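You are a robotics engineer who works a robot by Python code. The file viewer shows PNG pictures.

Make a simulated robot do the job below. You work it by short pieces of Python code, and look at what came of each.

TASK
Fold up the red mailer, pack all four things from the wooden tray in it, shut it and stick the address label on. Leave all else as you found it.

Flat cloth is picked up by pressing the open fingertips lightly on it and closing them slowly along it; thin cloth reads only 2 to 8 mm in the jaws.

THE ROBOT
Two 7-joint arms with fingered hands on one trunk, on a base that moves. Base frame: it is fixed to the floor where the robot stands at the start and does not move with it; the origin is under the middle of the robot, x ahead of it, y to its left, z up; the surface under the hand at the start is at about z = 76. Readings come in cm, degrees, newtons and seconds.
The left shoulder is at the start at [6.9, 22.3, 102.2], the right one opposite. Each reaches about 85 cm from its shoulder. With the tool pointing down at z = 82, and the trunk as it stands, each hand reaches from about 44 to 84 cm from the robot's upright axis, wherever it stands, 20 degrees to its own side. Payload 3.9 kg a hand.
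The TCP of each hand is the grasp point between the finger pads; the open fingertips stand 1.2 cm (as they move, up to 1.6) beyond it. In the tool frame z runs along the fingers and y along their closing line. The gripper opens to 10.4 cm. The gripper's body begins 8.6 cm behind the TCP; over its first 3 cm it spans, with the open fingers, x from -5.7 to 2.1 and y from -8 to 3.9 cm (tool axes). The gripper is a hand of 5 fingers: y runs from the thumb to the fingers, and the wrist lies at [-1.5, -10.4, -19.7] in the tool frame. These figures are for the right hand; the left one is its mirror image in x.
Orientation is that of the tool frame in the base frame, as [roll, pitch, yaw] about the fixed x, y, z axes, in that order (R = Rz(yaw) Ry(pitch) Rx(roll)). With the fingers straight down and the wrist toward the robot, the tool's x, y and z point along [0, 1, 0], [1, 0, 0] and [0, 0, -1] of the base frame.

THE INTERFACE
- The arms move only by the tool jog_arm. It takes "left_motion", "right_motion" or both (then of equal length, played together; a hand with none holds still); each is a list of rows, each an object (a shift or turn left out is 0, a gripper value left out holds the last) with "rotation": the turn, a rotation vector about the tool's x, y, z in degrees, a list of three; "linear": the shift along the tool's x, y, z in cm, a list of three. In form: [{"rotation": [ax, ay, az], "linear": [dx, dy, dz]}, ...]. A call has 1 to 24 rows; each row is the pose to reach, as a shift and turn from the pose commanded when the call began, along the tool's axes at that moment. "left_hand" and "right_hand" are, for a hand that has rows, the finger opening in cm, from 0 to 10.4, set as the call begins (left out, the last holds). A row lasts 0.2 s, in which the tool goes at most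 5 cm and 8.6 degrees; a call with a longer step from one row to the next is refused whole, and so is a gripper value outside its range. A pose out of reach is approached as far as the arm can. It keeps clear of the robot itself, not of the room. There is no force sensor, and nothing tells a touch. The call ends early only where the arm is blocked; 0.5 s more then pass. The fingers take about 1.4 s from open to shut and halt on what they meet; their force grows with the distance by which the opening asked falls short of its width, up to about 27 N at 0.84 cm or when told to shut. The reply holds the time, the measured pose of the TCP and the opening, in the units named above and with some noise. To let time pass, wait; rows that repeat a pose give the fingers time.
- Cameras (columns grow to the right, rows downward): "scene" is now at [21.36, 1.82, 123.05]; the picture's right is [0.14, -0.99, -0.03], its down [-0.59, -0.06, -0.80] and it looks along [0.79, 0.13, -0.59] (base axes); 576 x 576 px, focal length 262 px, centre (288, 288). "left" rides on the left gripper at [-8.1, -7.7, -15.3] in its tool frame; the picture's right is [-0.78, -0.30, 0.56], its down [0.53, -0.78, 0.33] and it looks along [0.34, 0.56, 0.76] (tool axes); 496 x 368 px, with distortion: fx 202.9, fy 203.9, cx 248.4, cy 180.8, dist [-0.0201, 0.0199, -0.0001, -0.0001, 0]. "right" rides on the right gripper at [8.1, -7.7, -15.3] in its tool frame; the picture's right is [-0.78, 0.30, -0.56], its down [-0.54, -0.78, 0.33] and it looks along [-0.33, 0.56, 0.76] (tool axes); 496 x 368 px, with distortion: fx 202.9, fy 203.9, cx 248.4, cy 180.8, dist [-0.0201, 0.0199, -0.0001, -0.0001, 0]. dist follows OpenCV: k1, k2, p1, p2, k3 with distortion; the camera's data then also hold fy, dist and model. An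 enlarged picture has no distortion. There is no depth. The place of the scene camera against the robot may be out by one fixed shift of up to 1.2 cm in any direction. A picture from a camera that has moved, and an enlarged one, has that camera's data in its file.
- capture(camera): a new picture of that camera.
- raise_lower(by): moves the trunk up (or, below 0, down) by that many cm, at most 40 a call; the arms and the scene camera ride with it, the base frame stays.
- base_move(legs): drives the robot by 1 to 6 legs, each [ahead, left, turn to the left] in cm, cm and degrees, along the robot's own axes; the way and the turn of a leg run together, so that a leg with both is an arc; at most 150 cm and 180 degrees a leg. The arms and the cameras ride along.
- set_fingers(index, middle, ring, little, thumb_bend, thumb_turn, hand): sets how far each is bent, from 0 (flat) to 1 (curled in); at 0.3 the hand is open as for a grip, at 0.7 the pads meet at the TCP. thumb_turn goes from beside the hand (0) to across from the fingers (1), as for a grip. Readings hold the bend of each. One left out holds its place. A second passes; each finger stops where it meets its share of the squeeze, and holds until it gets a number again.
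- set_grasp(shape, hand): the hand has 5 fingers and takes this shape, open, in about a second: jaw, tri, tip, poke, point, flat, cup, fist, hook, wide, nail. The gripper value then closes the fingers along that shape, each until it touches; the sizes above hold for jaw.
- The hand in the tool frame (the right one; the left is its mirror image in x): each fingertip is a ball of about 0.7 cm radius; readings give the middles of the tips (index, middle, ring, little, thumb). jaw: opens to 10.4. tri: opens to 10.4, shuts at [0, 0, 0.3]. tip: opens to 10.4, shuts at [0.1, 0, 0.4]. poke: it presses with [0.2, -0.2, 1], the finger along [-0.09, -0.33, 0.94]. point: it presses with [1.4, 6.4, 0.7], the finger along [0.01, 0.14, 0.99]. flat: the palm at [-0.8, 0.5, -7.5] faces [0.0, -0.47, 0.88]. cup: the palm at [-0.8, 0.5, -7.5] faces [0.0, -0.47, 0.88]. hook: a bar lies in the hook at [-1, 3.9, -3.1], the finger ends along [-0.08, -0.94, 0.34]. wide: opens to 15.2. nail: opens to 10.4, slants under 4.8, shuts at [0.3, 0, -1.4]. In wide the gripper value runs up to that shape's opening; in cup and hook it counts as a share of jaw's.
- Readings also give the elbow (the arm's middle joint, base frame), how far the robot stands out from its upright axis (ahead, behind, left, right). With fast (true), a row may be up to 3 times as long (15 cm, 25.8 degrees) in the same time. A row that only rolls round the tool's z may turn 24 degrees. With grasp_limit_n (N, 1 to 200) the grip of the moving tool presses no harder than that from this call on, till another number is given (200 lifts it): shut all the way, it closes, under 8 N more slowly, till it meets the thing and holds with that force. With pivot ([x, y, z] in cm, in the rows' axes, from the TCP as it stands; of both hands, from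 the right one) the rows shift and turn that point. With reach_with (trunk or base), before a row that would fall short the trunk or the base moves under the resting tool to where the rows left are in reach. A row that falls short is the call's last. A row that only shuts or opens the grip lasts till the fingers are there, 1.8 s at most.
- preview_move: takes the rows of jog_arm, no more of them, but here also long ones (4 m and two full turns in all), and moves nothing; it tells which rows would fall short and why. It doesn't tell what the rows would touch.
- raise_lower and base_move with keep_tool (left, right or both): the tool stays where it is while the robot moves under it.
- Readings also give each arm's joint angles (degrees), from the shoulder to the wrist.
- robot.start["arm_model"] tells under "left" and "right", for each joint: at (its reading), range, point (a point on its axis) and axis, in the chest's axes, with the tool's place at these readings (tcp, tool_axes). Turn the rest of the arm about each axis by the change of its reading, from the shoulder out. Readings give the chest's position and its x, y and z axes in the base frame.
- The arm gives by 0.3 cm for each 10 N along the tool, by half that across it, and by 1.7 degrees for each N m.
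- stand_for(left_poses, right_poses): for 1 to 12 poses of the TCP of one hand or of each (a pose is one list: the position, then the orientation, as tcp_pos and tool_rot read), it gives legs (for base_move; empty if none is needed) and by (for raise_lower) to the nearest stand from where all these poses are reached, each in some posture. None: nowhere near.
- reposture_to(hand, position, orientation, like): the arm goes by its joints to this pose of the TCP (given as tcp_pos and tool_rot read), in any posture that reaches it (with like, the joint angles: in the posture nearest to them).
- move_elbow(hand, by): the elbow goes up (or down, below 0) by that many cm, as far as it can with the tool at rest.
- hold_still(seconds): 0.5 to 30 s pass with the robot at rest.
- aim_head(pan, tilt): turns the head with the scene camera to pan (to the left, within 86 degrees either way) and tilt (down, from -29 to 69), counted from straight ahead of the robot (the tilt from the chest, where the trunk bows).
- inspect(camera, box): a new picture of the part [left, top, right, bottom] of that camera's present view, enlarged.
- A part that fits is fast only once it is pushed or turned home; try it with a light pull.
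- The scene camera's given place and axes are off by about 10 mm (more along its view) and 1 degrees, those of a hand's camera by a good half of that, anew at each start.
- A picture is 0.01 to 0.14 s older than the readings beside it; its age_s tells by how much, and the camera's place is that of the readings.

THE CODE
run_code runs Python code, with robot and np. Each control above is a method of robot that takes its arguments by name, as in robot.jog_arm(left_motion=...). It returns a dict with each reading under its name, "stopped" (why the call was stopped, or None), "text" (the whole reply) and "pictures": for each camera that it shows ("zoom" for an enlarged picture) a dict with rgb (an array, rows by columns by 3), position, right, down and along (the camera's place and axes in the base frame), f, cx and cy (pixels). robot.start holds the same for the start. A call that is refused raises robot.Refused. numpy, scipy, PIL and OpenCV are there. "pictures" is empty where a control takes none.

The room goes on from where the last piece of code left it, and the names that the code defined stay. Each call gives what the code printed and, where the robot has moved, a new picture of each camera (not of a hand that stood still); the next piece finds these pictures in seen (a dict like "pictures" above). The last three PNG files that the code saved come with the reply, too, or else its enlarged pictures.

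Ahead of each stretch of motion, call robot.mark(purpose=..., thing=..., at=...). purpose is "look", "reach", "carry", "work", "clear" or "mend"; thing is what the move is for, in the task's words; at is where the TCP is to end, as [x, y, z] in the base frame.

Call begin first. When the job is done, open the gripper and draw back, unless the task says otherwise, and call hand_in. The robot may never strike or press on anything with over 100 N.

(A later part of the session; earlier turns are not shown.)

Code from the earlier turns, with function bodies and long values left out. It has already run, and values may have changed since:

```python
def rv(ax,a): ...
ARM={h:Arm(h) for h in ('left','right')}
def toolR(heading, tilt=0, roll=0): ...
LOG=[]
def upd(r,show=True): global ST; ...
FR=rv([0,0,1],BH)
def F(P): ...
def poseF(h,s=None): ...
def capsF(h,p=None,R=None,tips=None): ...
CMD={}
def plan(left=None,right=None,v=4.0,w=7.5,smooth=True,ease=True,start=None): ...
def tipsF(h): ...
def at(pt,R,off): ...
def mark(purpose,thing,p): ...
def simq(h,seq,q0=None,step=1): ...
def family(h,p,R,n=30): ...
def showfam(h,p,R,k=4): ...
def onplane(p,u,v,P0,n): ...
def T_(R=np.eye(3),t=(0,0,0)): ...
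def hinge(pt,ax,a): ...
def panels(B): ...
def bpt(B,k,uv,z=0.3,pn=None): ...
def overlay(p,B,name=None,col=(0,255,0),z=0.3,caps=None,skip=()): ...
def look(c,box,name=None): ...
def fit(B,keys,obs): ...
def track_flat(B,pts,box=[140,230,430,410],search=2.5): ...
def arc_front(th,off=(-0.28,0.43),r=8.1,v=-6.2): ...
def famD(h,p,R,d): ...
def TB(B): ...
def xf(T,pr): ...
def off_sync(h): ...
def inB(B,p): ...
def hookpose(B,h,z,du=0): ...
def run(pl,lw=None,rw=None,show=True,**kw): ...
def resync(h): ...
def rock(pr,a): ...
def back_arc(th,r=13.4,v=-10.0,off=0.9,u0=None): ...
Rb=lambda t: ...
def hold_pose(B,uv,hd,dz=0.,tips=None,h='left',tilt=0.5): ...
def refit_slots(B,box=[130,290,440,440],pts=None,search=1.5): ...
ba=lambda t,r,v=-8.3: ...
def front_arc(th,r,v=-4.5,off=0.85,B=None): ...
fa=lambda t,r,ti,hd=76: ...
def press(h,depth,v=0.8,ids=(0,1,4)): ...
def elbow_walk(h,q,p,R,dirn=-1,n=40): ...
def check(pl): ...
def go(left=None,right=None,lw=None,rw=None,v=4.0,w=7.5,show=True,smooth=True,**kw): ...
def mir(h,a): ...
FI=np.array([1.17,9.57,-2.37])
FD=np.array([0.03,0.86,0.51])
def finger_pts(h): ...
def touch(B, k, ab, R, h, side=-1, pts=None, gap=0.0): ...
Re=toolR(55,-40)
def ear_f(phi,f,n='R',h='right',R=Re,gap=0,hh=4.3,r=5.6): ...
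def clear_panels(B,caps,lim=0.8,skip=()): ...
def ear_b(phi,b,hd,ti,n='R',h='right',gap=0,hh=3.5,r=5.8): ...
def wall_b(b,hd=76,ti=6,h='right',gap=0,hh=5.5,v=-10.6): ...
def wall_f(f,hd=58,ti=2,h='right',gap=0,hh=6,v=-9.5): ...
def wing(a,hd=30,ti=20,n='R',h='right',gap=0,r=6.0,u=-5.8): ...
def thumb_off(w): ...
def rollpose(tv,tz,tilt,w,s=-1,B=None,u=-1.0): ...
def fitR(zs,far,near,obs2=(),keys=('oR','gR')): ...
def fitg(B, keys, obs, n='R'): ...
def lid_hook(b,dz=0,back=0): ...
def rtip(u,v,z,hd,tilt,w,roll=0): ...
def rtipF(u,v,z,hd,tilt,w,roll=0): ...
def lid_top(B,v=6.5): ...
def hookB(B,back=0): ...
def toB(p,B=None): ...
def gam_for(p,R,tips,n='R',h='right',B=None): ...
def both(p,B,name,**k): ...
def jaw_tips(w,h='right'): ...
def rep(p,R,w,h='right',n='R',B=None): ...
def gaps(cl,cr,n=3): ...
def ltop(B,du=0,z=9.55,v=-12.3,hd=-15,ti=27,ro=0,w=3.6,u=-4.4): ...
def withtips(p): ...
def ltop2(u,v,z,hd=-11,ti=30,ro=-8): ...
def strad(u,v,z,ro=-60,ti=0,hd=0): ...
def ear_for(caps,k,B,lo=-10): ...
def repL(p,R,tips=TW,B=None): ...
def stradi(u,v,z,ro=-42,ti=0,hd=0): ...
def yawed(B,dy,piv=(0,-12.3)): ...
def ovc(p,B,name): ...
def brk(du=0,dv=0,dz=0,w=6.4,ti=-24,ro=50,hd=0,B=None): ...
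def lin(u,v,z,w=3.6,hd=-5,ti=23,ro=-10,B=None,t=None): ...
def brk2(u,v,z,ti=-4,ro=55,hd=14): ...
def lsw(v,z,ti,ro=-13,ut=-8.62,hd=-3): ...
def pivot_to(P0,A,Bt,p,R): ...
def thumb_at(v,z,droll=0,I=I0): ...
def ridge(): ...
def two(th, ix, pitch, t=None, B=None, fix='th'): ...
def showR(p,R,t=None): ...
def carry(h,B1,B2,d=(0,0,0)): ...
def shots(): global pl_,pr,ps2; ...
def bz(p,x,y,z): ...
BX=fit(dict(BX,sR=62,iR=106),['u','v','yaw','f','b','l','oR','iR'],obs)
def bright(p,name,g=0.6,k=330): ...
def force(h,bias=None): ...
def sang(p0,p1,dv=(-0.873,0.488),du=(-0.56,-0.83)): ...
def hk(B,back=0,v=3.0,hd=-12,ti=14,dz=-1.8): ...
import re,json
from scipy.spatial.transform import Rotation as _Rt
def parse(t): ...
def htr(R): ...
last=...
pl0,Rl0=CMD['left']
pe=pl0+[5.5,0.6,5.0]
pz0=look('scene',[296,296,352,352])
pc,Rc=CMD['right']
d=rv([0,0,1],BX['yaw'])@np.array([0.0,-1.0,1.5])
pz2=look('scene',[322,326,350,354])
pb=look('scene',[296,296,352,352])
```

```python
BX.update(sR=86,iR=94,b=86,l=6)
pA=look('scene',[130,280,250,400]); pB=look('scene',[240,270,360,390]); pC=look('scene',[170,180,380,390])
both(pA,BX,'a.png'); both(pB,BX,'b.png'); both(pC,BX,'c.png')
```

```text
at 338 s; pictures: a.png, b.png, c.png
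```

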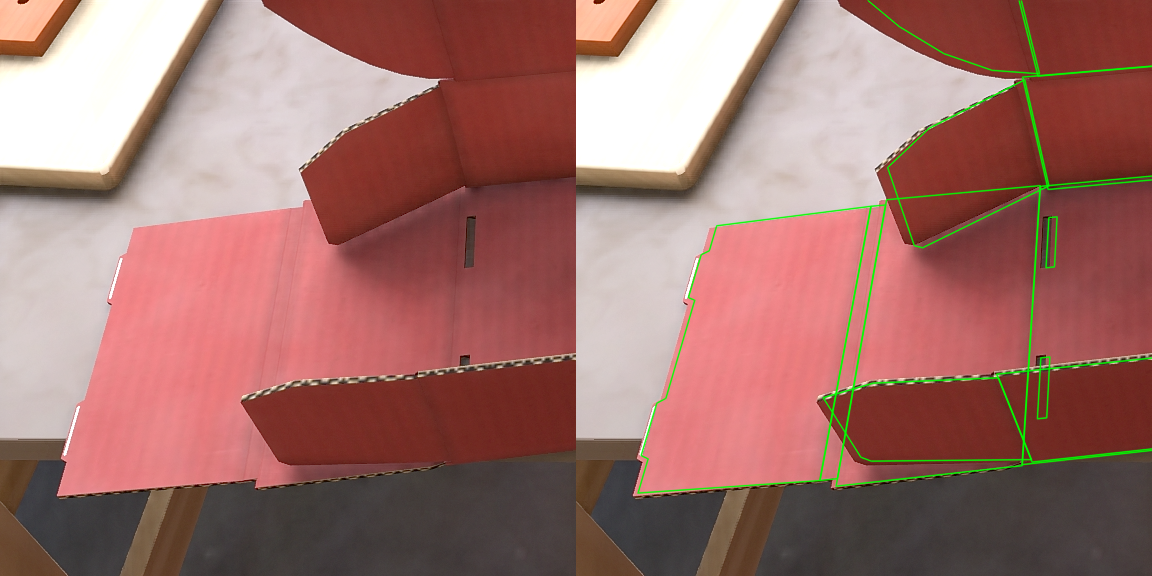

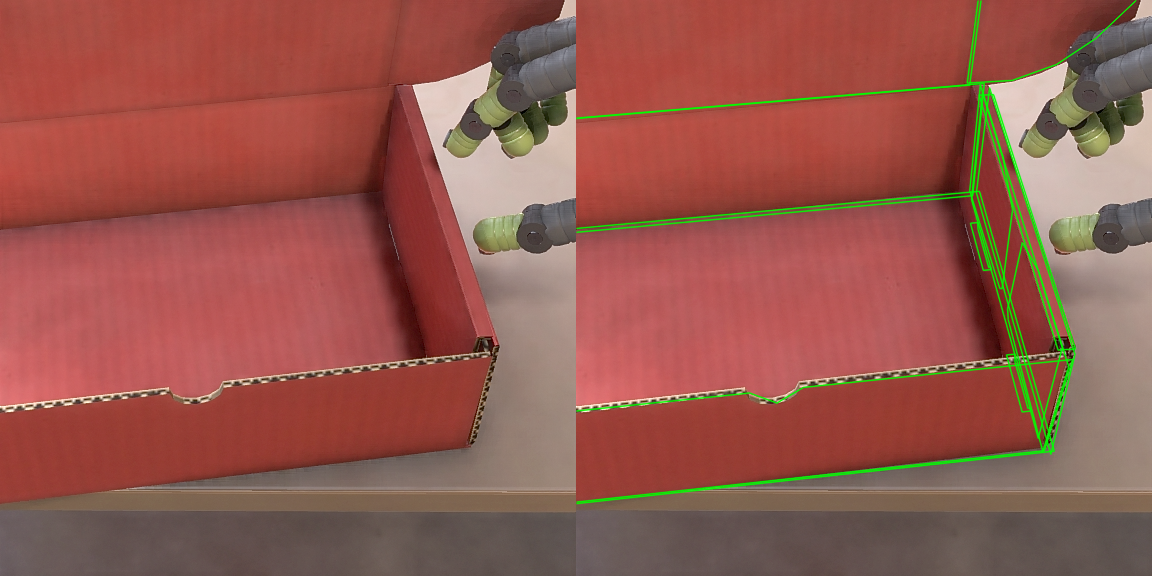

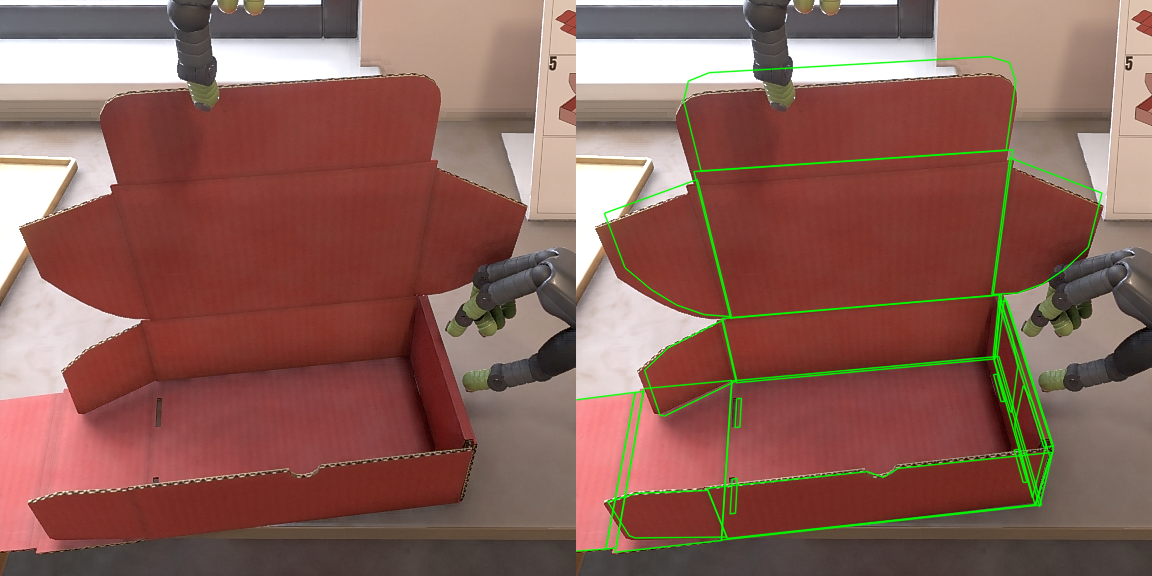

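```python
obs=[(pA,'iL',(-7.3,29.15),(58,494)),(pA,'iL',(7.3,29.15),(134,228)),(pA,'base',(5.78,12.1),(467,217)),(pA,'base',(2.6,12.1),(464,267)),
(pA,'ebL',(8.6,19.65),(335,244)),(pA,'ebL',(14.2,19.65),(302,171)),(pA,'b',(15.95,12.25),(440,82)),(pA,'efL',(-14.2,19.65),(243,398)),(pA,'f',(-16.05,12.25,0.15),(417,374)),
(pB,'f',(-16.05,-12.25,0.15),(489,353)),(pB,'oR',(-8,-20.65,0.15),(496,347)),(pB,'oR',(-8,-12.65,0.15),(471,445)),
(pC,'l',(31.3,11.5),(111,185)),(pC,'l',(31.3,-11.5),(436,161)),(pC,'wL',(28.1,18.6),(20,228)),(pC,'wR',(28.1,-18.6),(526,207)),(pC,'t',(38.9,0),(270,83))]
BX=fit(BX,['u','v','yaw','f','b','l','t','ebL','efL','oR','wL','wR'],obs)
```

```text
fit {'u': -12.59, 'v': 0.84, 'yaw': 7.69, 'f': 87.06, 'b': 88.86, 'l': 8.01, 't': 2.22, 'ebL': 28.23, 'efL': 5.3, 'oR': 90.39, 'wL': 1.16, 'wR': 17.99} res [0.03 0.05 0.05 0.05 0.19 0.06 0.05 0.02 0.03 0.06 0.03 0.06 0.03 0.02
 0.   0.05 0.18]
at 338 s; pictures: none, as the robot has not moved
```

```python
PT=np.array([mir('left',a) for a in [[1.17,9.57,-2.37],[-1.06,-0.71,-5.74],[-2.49,-1.01,-6.31],[-3.74,-0.88,-6.75],[9.05,-1.66,-4.62]]])
Y=BX['yaw']
for hd,v in [(60,-4),(75,-3.5),(90,-3.5)]:
    p,R=inB(BX,[-0.5,v,1.4]),toolR(hd+Y,0)
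    c=capsF('right',p,R,jaw_tips(6,'right')); print(hd,v,clear_panels(BX,c,2.5,skip=('base',))); showfam('right',p,R,3)
HOLD=(inB(BX,[-0.5,-3.5,1.4]),toolR(75+Y,0)); cR=capsF('right',*HOLD,jaw_tips(6,'right'))
ReL=toolR(-55+Y,-40)
seq=[ear_f(a,86,'L','left',ReL) for a in range(0,171,15)]+[ear_f(170,86,'L','left',ReL)]
q0=None
for a,(p,R),(q,e,el) in zip(list(range(0,171,15))+[170],seq,simq('left',seq,q0=[85,45,-75,115,85,-98,17])):
    c=capsF('left',p,R,PT); print(a,p.round(1),toB(p+R@PT[0]).round(1),q.round(0),round(e,2),clear_panels(dict(BX,efL=a),c,0.6),gaps(c,cR,1))
print(FD, ARM['left'].__dict__.keys())
```

```text
60 -4 {'b': (1.5, 14), 'l': (1.8, 14), 'iR': (2.4, 16)}
   el [-43. -16.  10.] q [ 40. -15.  -1.  81.  19. -96. -55.] m 8
   el [-38. -32.  14.] q [ 52.  15. -44.  81.  58. -73. -27.] m 38
   el [-33. -37.  27.] q [ 81.  26. -92.  81.  88. -43. -16.] m 49
75 -3.5 {'b': (2.1, 14), 'l': (1.7, 13), 'iR': (2.4, 16), 'wR': (2.4, 0)}
   el [-40. -23.  12.] q [ 47.  -2. -18.  72.  44. -93. -55.] m 21
   el [-37. -30.  15.] q [ 56.  13. -45.  73.  67. -77. -45.] m 36
   el [-33. -35.  26.] q [ 79.  23. -89.  72. 101. -51. -42.] m 46
90 -3.5 {'b': (2.4, 13), 'l': (1.1, 0), 't': (1.7, 0), 'iR': (2.2, 16), 'wR': (-0.3, 0)}
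   el [-38. -22.  14.] q [ 52.  -3. -18.  63.  48. -98. -70.] m 17
   el [-35. -29.  17.] q [ 60.  10. -45.  63.  74. -83. -62.] m 32
   el [-32. -33.  25.] q [ 76.  18. -81.  63. 105. -64. -62.] m 41
0 [-29.2  24.6   8.7] [-9.2 17.9  4.4] [ 79.  56. -78. 113.  81. -95.   8.] 0.01 {'efL': (-0.1, 6)} [(np.float64(17.0), 6, 5)]
15 [-27.7  24.8   8.8] [-7.6 17.9  4.5] [ 80.  54. -78. 109.  82. -95.   6.] 0.0 {'efL': (-0.1, 6)} [(np.float64(16.3), 6, 5)]
30 [-26.2  24.7   8.9] [-6.2 17.5  4.6] [ 80.  53. -78. 106.  81. -95.   5.] 0.0 {'efL': (-0.1, 6)} [(np.float64(15.5), 6, 5)]
45 [-24.9  24.2   9. ] [-4.9 16.8  4.7] [ 81.  50. -78. 103.  81. -96.   4.] 0.0 {'efL': (-0.0, 6)} [(np.float64(14.3), 6, 5)]
60 [-23.7  23.3   9.1] [-3.8 15.8  4.7] [ 81.  48. -78. 100.  81. -96.   3.] 0.0 {'efL': (-0.0, 6)} [(np.float64(13.1), 6, 5)]
75 [-22.7  22.1   9.1] [-3.1 14.5  4.8] [ 82.  45. -78.  98.  81. -96.   3.] 0.0 {'efL': (-0.1, 6)} [(np.float64(11.6), 6, 5)]
90 [-22.1  20.8   9.2] [-2.7 13.1  4.8] [ 82.  43. -78.  96.  81. -96.   4.] 0.0 {'efL': (-0.1, 6)} [(np.float64(10.2), 6, 5)]
105 [-21.9  19.3   9.2] [-2.6 11.6  4.8] [ 82.  40. -79.  95.  81. -97.   6.] 0.0 {'efL': (-0.1, 6)} [(np.float64(8.7), 6, 5)]
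120 [-22.1  17.9   9.1] [-3.  10.2  4.8] [ 82.  39. -79.  95.  81. -97.   8.] 0.0 {'efL': (-0.1, 6)} [(np.float64(7.5), 6, 5)]
135 [-22.6  16.5   9.1] [-3.7  8.9  4.8] [ 82.  37. -79.  96.  80. -97.  10.] 0.0 {'efL': (-0.1, 6)} [(np.float64(6.5), 6, 5)]
150 [-23.4  15.3   9. ] [-4.6  7.9  4.7] [ 82.  36. -79.  98.  80. -97.  12.] 0.0 {'efL': (-0.0, 6)} [(np.float64(6.2), 6, 5)]
165 [-24.3  14.4   9. ] [-5.7  7.1  4.6] [ 82.  36. -79. 100.  80. -97.  15.] 0.0 {'efL': (0.1, 6)} [(np.float64(6.3), 6, 5)]
170 [-24.7  14.2   8.9] [-6.1  6.9  4.6] [ 82.  36. -79. 100.  80. -97.  15.] 0.0 {'efL': (0.2, 6)} [(np.float64(6.4), 6, 5)]
[0.03 0.86 0.51] dict_keys(['at', 'rng', 'pt', 'ax', 'tcp', 'Rt'])
at 338 s; pictures: none, as the robot has not moved
```

```python
RH=toolR(66+Y,0); H0=inB(BX,[-1.0,-3.5,0])
pre=ear_f(5,87,'L','left',ReL,gap=1.2)
wl=[(np.array([-17,10,33.0]),toolR(-20,3)),(np.array([-28,21,21.0]),toolR(-42,-30)),(pre[0]+[-0.6,0,4],ReL),pre]
pr0,Rr0=CMD['right']
wr=[(pr0+[-1.5,2.5,3.2],toolR(67,42,11)),(H0+[0,-1.5,12.0],toolR(71,14,3)),(H0+[0,0,7.0],RH),(H0+[0,0,2.4],RH)]
pl=plan(left=wl,right=wr)
for (p,R),(p2,R2),(q,e,el),(q2,e2,el2) in zip(pl['left'],pl['right'],simq('left',pl['left']),simq('right',pl['right'])):
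    c=capsF('left',p,R,PT); c2=capsF('right',p2,R2,jaw_tips(6,'right'))
    print(p.round(1),q.round(0),round(e,2),clear_panels(BX,c,0.9),'|',p2.round(1),q2.round(0),round(e2,2),clear_panels(BX,c2,0.9),gaps(c,c2,1)[0][0])
```

```text
[-8.6  5.3 33.3] [113.  33. -85.  98.  67. -72.  55.] 0.0 {} | [ -9.4 -12.3  11.1] [ 34.  26. -18.  79. 115. -52. -63.] 0.0 {'wR': (-0.8, 15)} 21.0
[-11.9   6.9  33.2] [114.  37. -84. 103.  72. -74.  53.] 0.0 {} | [ -9.9 -11.5  12.4] [ 37.  29. -22.  83. 111. -52. -56.] 0.0 {'wR': (-1.0, 14)} 20.9
[-15.1   8.7  33.1] [114.  42. -83. 107.  78. -76.  50.] 0.0 {} | [-10.3 -10.7  13.3] [ 41.  31. -26.  85. 107. -53. -51.] 0.0 {'wR': (-0.9, 14)} 20.9
[-17.8  10.6  32.9] [115.  45. -82. 109.  84. -79.  45.] 0.0 {} | [-10.8  -9.8  13.4] [ 44.  32. -30.  86. 103. -54. -46.] 0.0 {'l': (0.8, 15), 'wR': (-0.4, 13)} 19.8
[-20.1  12.5  31.8] [115.  48. -82. 110.  90. -82.  39.] 0.0 {} | [-11.4  -8.7  13.3] [ 48.  32. -34.  88.  98. -54. -41.] 0.0 {'l': (0.8, 14), 'wR': (0.2, 13)} 18.3
[-22.3  14.5  30. ] [114.  50. -82. 112.  94. -85.  34.] 0.0 {} | [-12.   -7.5  13.1] [ 51.  32. -38.  90.  94. -56. -36.] 0.0 {} 16.6
[-24.2  16.5  27.6] [113.  53. -83. 113.  96. -87.  29.] 0.0 {} | [-12.5  -6.3  12.8] [ 54.  31. -42.  91.  89. -58. -32.] 0.0 {} 15.2
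[-25.9  18.4  25. ] [110.  55. -85. 114.  98. -88.  24.] 0.0 {} | [-13.   -5.2  12.5] [ 58.  30. -46.  91.  85. -61. -28.] 0.0 {} 14.4
[-27.4  20.2  22.3] [108.  56. -87. 115.  98. -90.  19.] 0.0 {} | [-13.1  -4.3  12. ] [ 61.  28. -49.  90.  82. -64. -26.] 0.0 {} 14.5
[-28.6  21.9  19.6] [106.  57. -90. 115.  98. -91.  15.] 0.0 {} | [-13.1  -3.5  10.8] [ 64.  25. -52.  88.  79. -67. -24.] 0.0 {} 15.5
[-29.8  23.6  16.6] [103.  59. -92. 117.  95. -91.  13.] 0.0 {} | [-13.1  -2.9   8.6] [ 65.  23. -56.  85.  76. -69. -24.] 0.0 {} 16.9
[-30.4  24.7  13.2] [100.  58. -95. 116.  92. -90.  11.] 0.0 {} | [-13.1  -2.8   6.1] [ 65.  21. -59.  82.  74. -69. -25.] 0.0 {} 18.0
[-30.2  24.7  10.3] [ 97.  57. -97. 115.  89. -87.  10.] 0.0 {} | [-13.1  -2.8   3.7] [ 63.  21. -59.  81.  73. -67. -27.] 0.0 {} 18.0
[-29.8  24.7   8.7] [ 95.  57. -98. 114.  87. -85.  10.] 0.0 {} | [-13.1  -2.8   2.4] [ 62.  21. -60.  80.  72. -66. -28.] 0.0 {} 17.8
at 338 s; pictures: none, as the robot has not moved
```

```python
wr=[(pr0+[-3.2,0.2,1.6],toolR(65,52,15)),(pr0+[-4.8,3.5,3.2],toolR(68,36,9)),(H0+[-0.8,-1.0,11.8],toolR(72,11,2)),(H0+[0,0,7.0],RH),(H0+[0,0,2.4],RH)]
pl=plan(left=wl,right=wr,ease=False)
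print([clear_panels(BX,capsF('right',p2,R2,jaw_tips(6,'right')),0.9) for p2,R2 in pl['right']])
check(pl)
mark('reach','front left ear of the red mailer',pre[0])
upd(robot.set_fingers(hand='left',index=0,middle=1,ring=1,little=1,thumb_bend=0.39,thumb_turn=0.2),False)
run(pl,rw=6.0)
both(look('scene',[130,200,390,400]),BX,'a.png')
```

```text
[{'wR': (0.7, 14)}, {}, {}, {}, {}, {}, {}, {}, {}, {}, {}, {}]
left t 343.0 F [-29.72  24.71   8.64] err [ 0.08  0.03 -0.06] 0.4 deg w 13.89 q [95.3, 56.8, -97.7, 114.6, 87.3, -85.8, 10.2] elbowF [-43.  46.  34.]
   tipsF [[-24.59, 17.34, 4.33], [-26.88, 22.99, 13.47], [-25.65, 23.9, 14.06], [-25.78, 25.41, 13.98], [-36.53, 19.58, 13.67]] tool [[-1.18, 9.59, -2.42], [0.9, -0.67, -5.76], [2.41, -0.93, -6.32], [3.34, -1.8, -5.49], [-8.52, -3.83, -3.28]]
right t 343.0 F [-12.91  -2.74   2.7 ] err [0.2  0.02 0.3 ] 0.4 deg w 5.96 q [61.5, 20.5, -57.9, 80.3, 71.4, -67.5, -27.5] elbowF [-36. -34.  18.]
   tipsF [[-12.47, 0.91, 2.23], [-10.81, 0.51, 2.28], [-9.17, 0.14, 2.7], [-7.57, -0.16, 3.92], [-14.01, -6.38, 2.41]] tool [[0.61, 3.63, 0.44], [-1.1, 3.72, 0.39], [-2.78, 3.82, -0.03], [-4.39, 3.98, -1.25], [0.03, -3.8, 0.31]]
at 343 s; pictures: scene, right, left, a.png
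```

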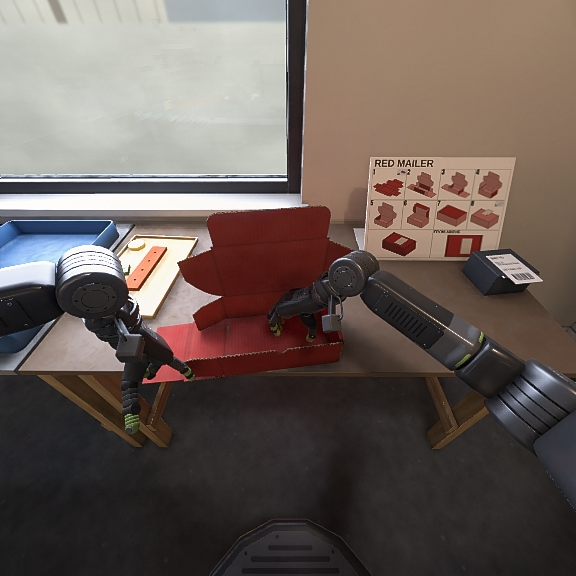

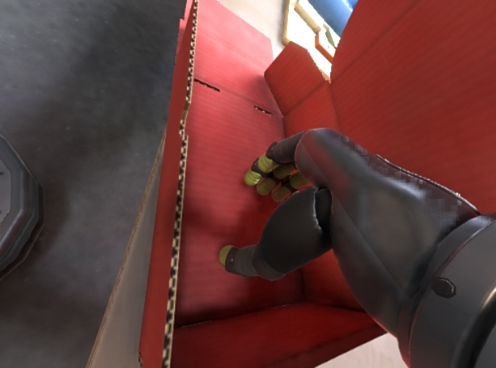

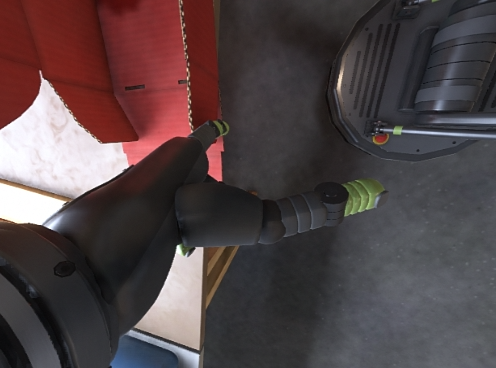

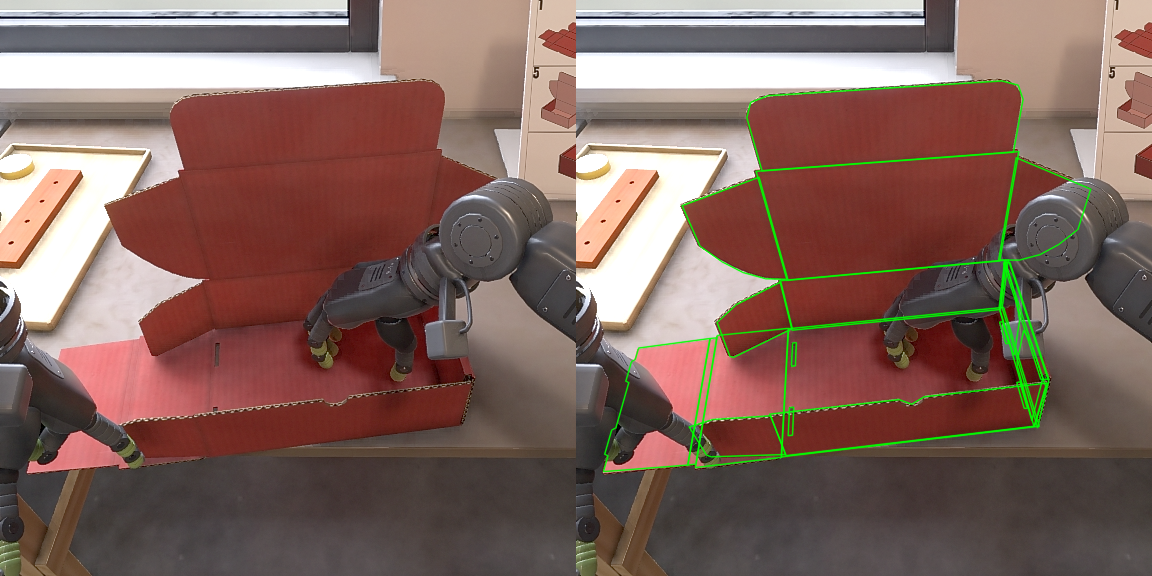

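```python
mark('work','floor of the red mailer',H0+[0,0,1.35])
go(right=[(H0+[0,0,0.2],RH)],v=1.0,show=False)
print(force('right',[0.2,0.02,0.3]),poseF('right')[0])
seq=[ear_f(a,86.5,'L','left',ReL) for a in list(range(5,171,15))]
mark('work','front left ear of the red mailer',seq[-1][0])
go(left=seq,v=1.7)
print(force('right',[0.2,0.02,0.3]))
BX['efL']=170
both(look('scene',[150,270,290,400]),BX,'a.png'); both(look('right',[120,0,330,160]),BX,'b.png')
```

```text
[ 7.  9. 23.] [-12.82695889  -2.60124135   1.18598534]
left t 347.3 F [-24.5   13.99   8.76] err [ 0.12 -0.24 -0.16] 0.4 deg w 13.44 q [95.0, 35.8, -96.8, 100.2, 89.2, -85.7, 17.0] elbowF [-35.  38.  34.]
   tipsF [[-20.12, 6.63, 4.42], [-21.68, 12.29, 13.61], [-20.46, 13.2, 14.21], [-19.47, 13.88, 14.55], [-31.07, 6.79, 14.61]] tool [[-1.79, 9.21, -2.01], [0.9, -0.67, -5.76], [2.41, -0.93, -6.32], [3.6, -1.01, -6.7], [-9.72, -3.11, -5.0]]
[23.  6. 31.]
at 347 s; pictures: scene, right, left, a.png, b.png
```

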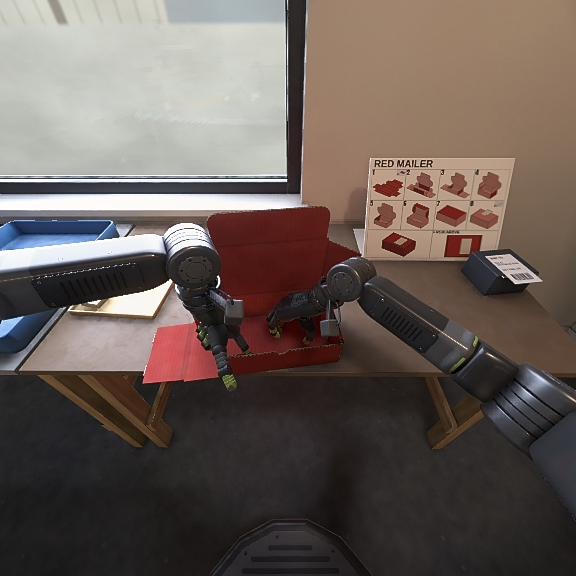

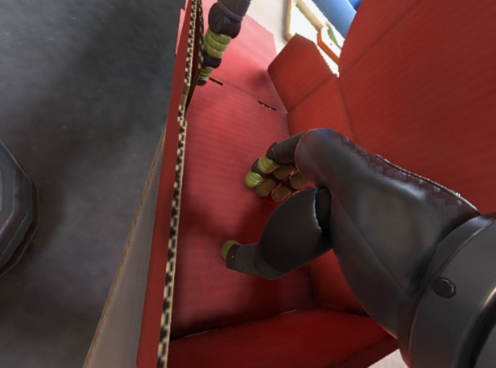

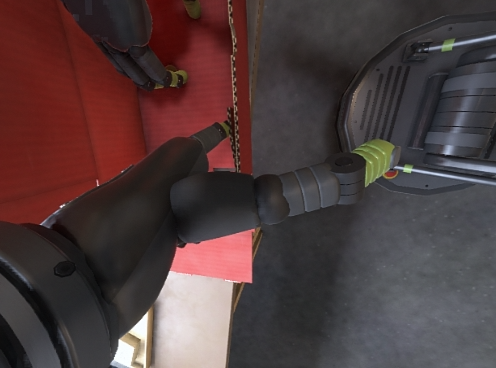

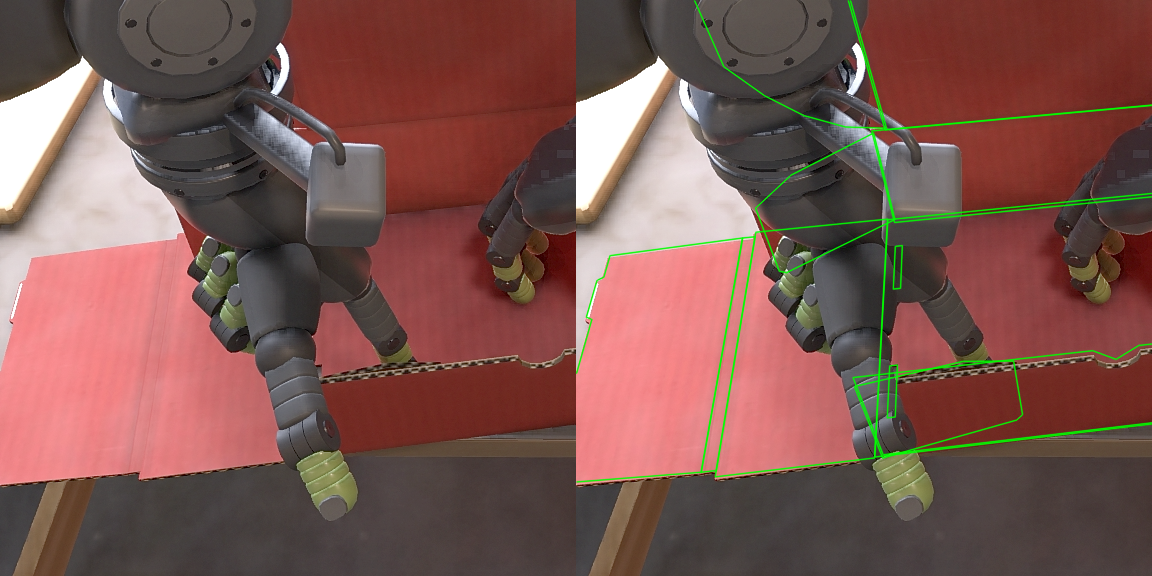

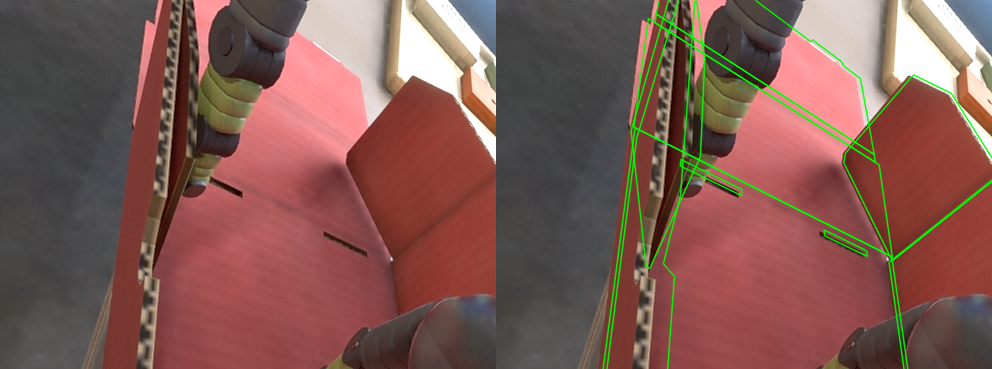

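```python
cR=capsF('right')
PT=np.array(ST['left_fingertips']); PT[0]=mir('left',FI)
def ebL(phi,hd,ti,hh,gap=0,b=88.5,r=5.8): return ear_b(phi,b,hd-Y,ti,'L','left',gap=gap,hh=hh,r=r)
spec=[(28,72,-20,3.5,1.2),(45,68,-23,3.5,0),(60,64,-26,3.5,0),(75,60,-29,3.4,0),(90,55,-32,3.3,0),(105,50,-34,3.1,0),(120,46,-36,2.9,0),(135,42,-36,2.5,0),(150,40,-36,2.0,0),(160,39,-35,1.6,0),(170,38,-34,1.3,0)]
seq=[ebL(a,hd,ti,hh,g) for a,hd,ti,hh,g in spec]
for s,((p,R),B),(q,e,el) in zip(spec,seq,simq('left',[x[0] for x in seq])):
    c=capsF('left',p,R,PT); print(s[0],p.round(1),toB(p+R@PT[0]).round(1),q.round(0),round(e,2),clear_panels(dict(B,efL=90,f=84),c,0.8),gaps(c,cR,1))
```

```text
28 [-11.1  29.3   4.7] [ 7.2 18.4  3.7] [ 87.  47. -90.  70.  98. -69. -44.] 0.02 {} [(np.float64(16.4), 6, 5)]
45 [-14.2  27.3   5.3] [ 4.6 17.   3.7] [ 89.  49. -93.  81.  94. -69. -31.] 0.01 {'ebL': (-0.1, 6)} [(np.float64(14.3), 6, 5)]
60 [-15.7  25.7   5.8] [ 3.5 15.9  3.8] [ 90.  49. -94.  85.  91. -71. -21.] 0.0 {'ebL': (-0.1, 6)} [(np.float64(13.1), 6, 5)]
75 [-16.8  23.9   6.3] [ 2.7 14.6  3.7] [ 91.  47. -95.  88.  89. -74. -12.] 0.0 {'ebL': (-0.1, 6)} [(np.float64(11.7), 6, 5)]
90 [-17.6  21.8   6.7] [ 2.2 13.1  3.6] [ 93.  44. -96.  89.  88. -77.  -2.] 0.0 {'ebL': (-0.1, 6)} [(np.float64(10.2), 6, 5)]
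105 [-18.   19.7   6.8] [ 2.2 11.6  3.4] [ 93.  41. -97.  88.  88. -78.   5.] 0.0 {'ebL': (-0.1, 6)} [(np.float64(8.7), 6, 5)]
120 [-17.8  17.8   6.9] [ 2.6 10.1  3.2] [ 93.  37. -97.  86.  89. -80.  11.] 0.0 {'ebL': (-0.1, 6)} [(np.float64(7.3), 6, 5)]
135 [-17.4  16.1   6.5] [3.3 8.8 2.8] [ 93.  34. -97.  84.  88. -80.  15.] 0.0 {'ebL': (-0.1, 6)} [(np.float64(6.2), 6, 5)]
150 [-16.4  14.9   6. ] [4.4 7.7 2.2] [ 92.  32. -97.  80.  88. -80.  17.] 0.0 {'t': (0.2, 0), 'ebL': (-0.1, 6), 'wL': (0.2, 13)} [(np.float64(5.5), 6, 8)]
160 [-15.6  14.3   5.4] [5.2 7.1 1.8] [ 91.  31. -97.  79.  88. -78.  17.] 0.01 {'base': (0.7, 6), 'l': (0.2, 0), 't': (-0.3, 0), 'ebL': (-0.1, 6), 'wL': (-0.4, 13)} [(np.float64(5.2), 5, 8)]
170 [-14.8  14.    4.9] [6.1 6.7 1.5] [ 91.  30. -97.  77.  87. -77.  17.] 0.01 {'base': (0.4, 6), 'l': (-0.5, 0), 't': (-0.7, 0), 'ebL': (-0.1, 6), 'wL': (-1.0, 13)} [(np.float64(5.2), 5, 8)]
at 347 s; pictures: none, as the robot has not moved
```

```python
for hd in (25,32,40,48):
  for ti in (-30,-25,-20):
    (p,R),B=ebL(170,hd,ti,1.8); c=capsF('left',p,R,PT)
    print(hd,ti,p.round(1),clear_panels(dict(B,efL=90,f=84),c,1.0,skip=('ebL',)),gaps(c,cR,1)[0][0])
```

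```text
25 -30 [-16.1  12.2   4.7] {'base': (0.9, 6), 'b': (0.9, 6)} 4.7
25 -25 [-16.3  12.3   3.9] {'base': (0.9, 6), 'b': (0.9, 6)} 5.1
25 -20 [-16.4  12.3   3. ] {'base': (0.9, 6), 'f': (0.5, 17), 'b': (0.9, 6), 'efL': (0.6, 9)} 5.1
32 -30 [-15.6  13.3   4.7] {'base': (0.9, 6), 'b': (0.9, 6), 'wL': (0.2, 13)} 5.2
32 -25 [-15.7  13.3   3.9] {'base': (0.9, 6), 'b': (0.9, 6), 'wL': (0.9, 13)} 5.2
32 -20 [-15.9  13.4   3. ] {'base': (0.9, 6), 'f': (0.2, 17), 'b': (0.9, 6)} 5.3
40 -30 [-14.8  14.3   4.7] {'base': (0.9, 6), 'b': (0.9, 6), 'l': (0.3, 10), 't': (0.9, 0), 'wL': (-0.8, 13)} 5.3
40 -25 [-15.   14.4   3.9] {'base': (0.9, 6), 'b': (0.9, 6), 'wL': (-0.2, 13)} 5.4
40 -20 [-15.1  14.5   3. ] {'base': (0.9, 6), 'f': (0.2, 17), 'b': (0.9, 6), 'wL': (0.4, 13)} 5.4
48 -30 [-13.9  15.3   4.7] {'base': (0.9, 6), 'b': (0.9, 6), 'l': (-0.4, 10), 't': (0.5, 0), 'wL': (-1.7, 13)} 5.4
48 -25 [-14.   15.4   3.9] {'base': (0.9, 6), 'b': (0.9, 6), 'l': (0.4, 10), 'wL': (-1.2, 13)} 5.5
48 -20 [-14.1  15.5   3. ] {'base': (0.9, 6), 'f': (0.4, 17), 'b': (0.9, 6), 'wL': (-0.7, 13)} 5.6
at 347 s; pictures: none, as the robot has not moved
```

```python
FIL=mir('left',FI)
def tipw(u,v,z,hd,ti,ro=0): return at(inB(BX,[u,v,z]),toolR(hd+Y,ti,ro),FIL)
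spec=[(28,72,-20,3.5,1.2),(45,68,-23,3.5,0),(60,64,-26,3.5,0),(75,60,-29,3.4,0),(90,55,-32,3.3,0),(105,48,-34,3.1,0),(120,42,-35,2.9,0),(135,36,-33,2.5,0),(150,31,-31,2.2,0),(160,28,-29,2.0,0),(171,26,-28,1.8,0)]
seqB=[ebL(a,hd,ti,hh,g) for a,hd,ti,hh,g in spec]
back=[ear_f(150,84,'L','left',ReL,hh=4.6),ear_f(125,85,'L','left',ReL,hh=5.2),ear_f(100,85,'L','left',ReL,hh=5.8),tipw(-2.0,14.5,7.0,-57,-38),tipw(1.0,20.0,6.5,-63,-30),tipw(5.6,21.6,4.8,-69,-23),tipw(7.3,20.0,3.9,-72,-20),seqB[0][0]]
pl=plan(left=back,v=2.6)
for (p,R),(q,e,el) in zip(pl['left'],simq('left',pl['left'])):
    c=capsF('left',p,R,PT); print(p.round(1),toB(p+R@PT[0]).round(1),q.round(0),round(e,2),clear_panels(dict(BX,efL=90,f=85),c,0.9))
for s,((p,R),B) in zip(spec,seqB): print(s[0],clear_panels(dict(B,efL=90,f=84),capsF('left',p,R,PT),0.8,skip=('ebL',)))
```

```text
[-23.7  15.2   9.4] [-4.9  7.8  5.1] [ 95.  37. -97.  98.  90. -86.  14.] 0.0 {}
[-22.4  17.1  10. ] [-3.4  9.5  5.7] [ 96.  38. -96.  96.  90. -87.  10.] 0.0 {}
[-22.2  19.4  10.7] [-2.9 11.8  6.4] [ 97.  41. -96.  96.  91. -88.   7.] 0.0 {'efL': (-0.5, 6)}
[-21.7  21.7  11. ] [-2.3 13.8  6.9] [ 97.  45. -96.  96.  91. -87.   2.] 0.0 {'efL': (0.6, 6)}
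[-21.   24.   10.9] [-1.5 15.8  7.1] [ 97.  48. -95.  96.  91. -85.  -3.] 0.0 {}
[-20.3  26.3  10.4] [-0.6 17.6  7. ] [ 96.  51. -95.  95.  91. -83.  -9.] 0.0 {}
[-19.3  28.3   9.7] [ 0.4 19.3  6.7] [ 95.  54. -94.  93.  91. -80. -16.] 0.0 {}
[-17.9  30.    8.8] [ 1.7 20.5  6.3] [ 93.  55. -94.  89.  92. -77. -23.] 0.0 {}
[-16.1  31.3   7.8] [ 3.4 21.4  5.7] [ 91.  54. -93.  84.  94. -74. -30.] 0.0 {}
[-14.1  32.    6.7] [ 5.1 21.7  5. ] [ 90.  53. -92.  78.  96. -72. -38.] 0.0 {}
[-12.1  31.7   5.5] [ 6.8 20.9  4.2] [ 88.  50. -91.  71.  98. -71. -44.] 0.0 {}
[-11.2  30.4   4.8] [ 7.3 19.4  3.8] [ 87.  48. -90.  69.  99. -69. -46.] 0.0 {}
[-11.1  29.3   4.7] [ 7.2 18.4  3.7] [ 87.  47. -91.  70.  99. -69. -44.] 0.01 {}
28 {}
45 {}
60 {}
75 {}
90 {}
105 {}
120 {}
135 {}
150 {}
160 {}
171 {}
at 347 s; pictures: none, as the robot has not moved
```

```python
mark('reach','back left ear of the red mailer',back[-1][0])
go(left=back,v=2.6)
BX.update(efL=90,f=85)
pA=look('scene',[150,270,290,400]); both(pA,BX,'a.png'); pR=look('right',[120,0,360,180]); both(pR,BX,'b.png'); bright(look('right',[120,230,400,368]),'c.png')
```

```text
left t 350.3 F [-11.2   29.32   4.2 ] err [-0.06 -0.01 -0.52] 0.3 deg w 13.98 q [85.8, 46.7, -89.6, 70.2, 97.9, -69.1, -44.0] elbowF [-39.  43.  31.]
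   tipsF [[-8.03, 19.92, 3.32], [-9.78, 28.52, 9.84], [-8.44, 29.23, 10.44], [-7.35, 29.7, 10.82], [-20.46, 26.2, 10.01]] tool [[-1.23, 9.55, -2.52], [0.9, -0.67, -5.76], [2.41, -0.93, -6.32], [3.6, -1.01, -6.7], [-9.72, -3.11, -5.0]]
at 350 s; pictures: scene, left, a.png, b.png, c.png
```

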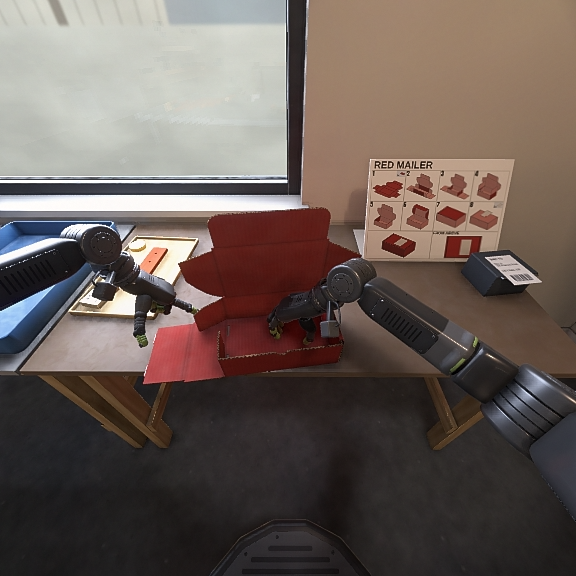

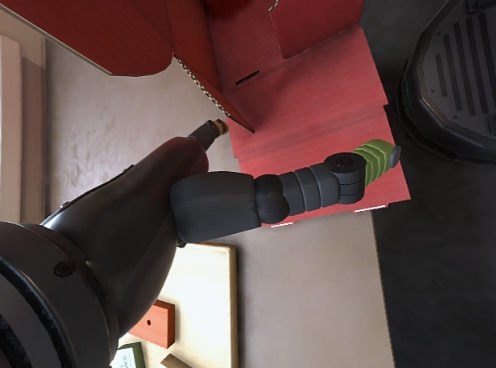

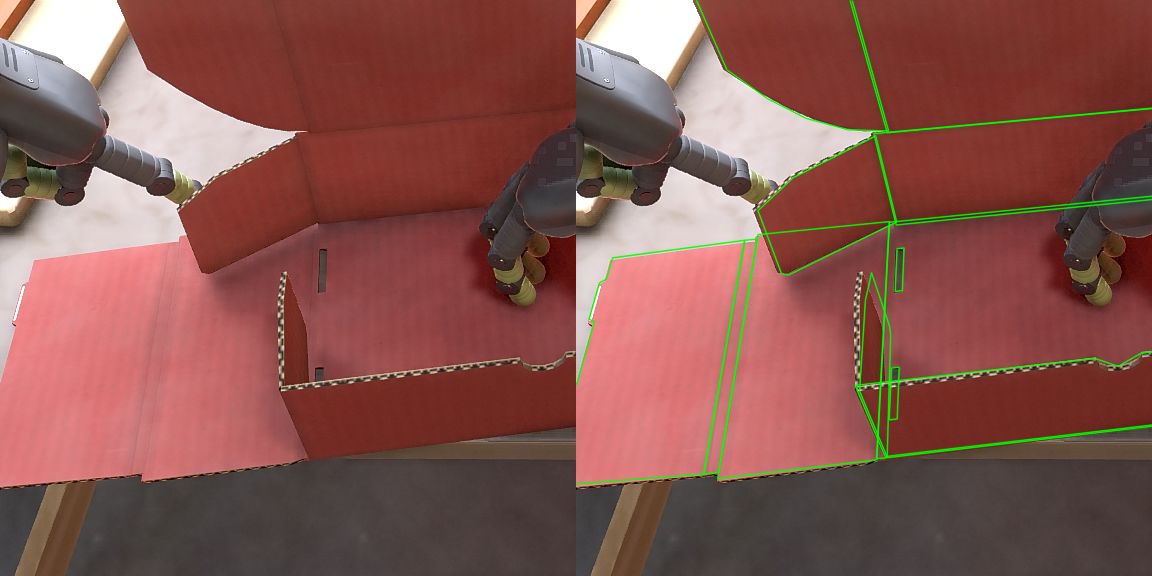

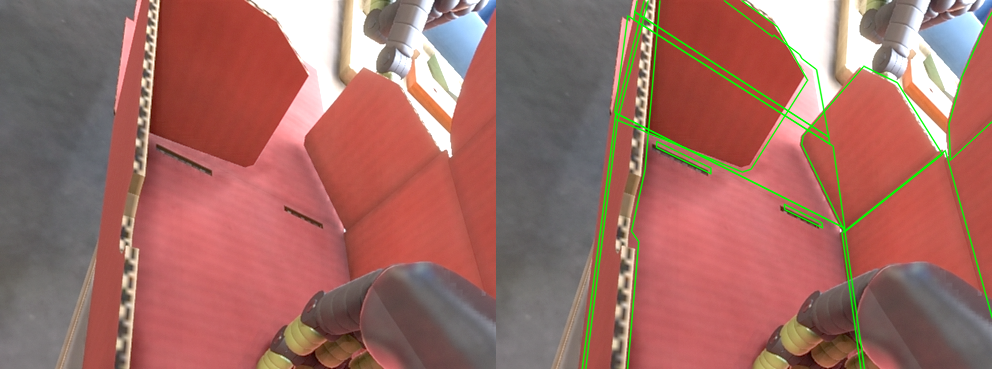

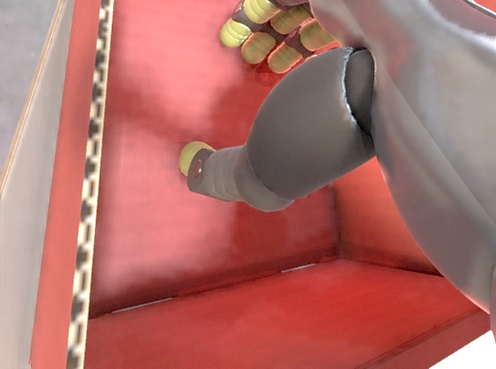

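```python
spec[-1]=(174,26,-28,1.9,0)
seqB=[ebL(a,hd,ti,hh,g) for a,hd,ti,hh,g in spec]
mark('work','back left ear of the red mailer',seqB[-1][0][0])
go(left=[x[0] for x in seqB[1:]],v=1.8)
BX.update(efL=87,f=84.5,ebL=170)
pA=look('scene',[170,250,310,390]); both(pA,BX,'a.png'); pR=look('right',[160,0,400,200]); both(pR,BX,'b.png')
```

```text
left t 353.6 F [-15.91  12.03   4.39] err [-0.2  -0.31 -0.1 ] 0.9 deg w 14.21 q [90.3, 32.9, -96.6, 86.5, 81.2, -73.0, 35.9] elbowF [-34.  36.  32.]
   tipsF [[-7.17, 8.14, 2.06], [-13.59, 12.21, 9.77], [-13.06, 13.63, 10.38], [-12.57, 14.72, 10.75], [-19.44, 3.0, 10.31]] tool [[-0.8, 9.5, -2.45], [0.9, -0.67, -5.76], [2.41, -0.93, -6.32], [3.6, -1.01, -6.7], [-9.72, -3.11, -5.0]]
at 354 s; pictures: scene, left, a.png, b.png
```

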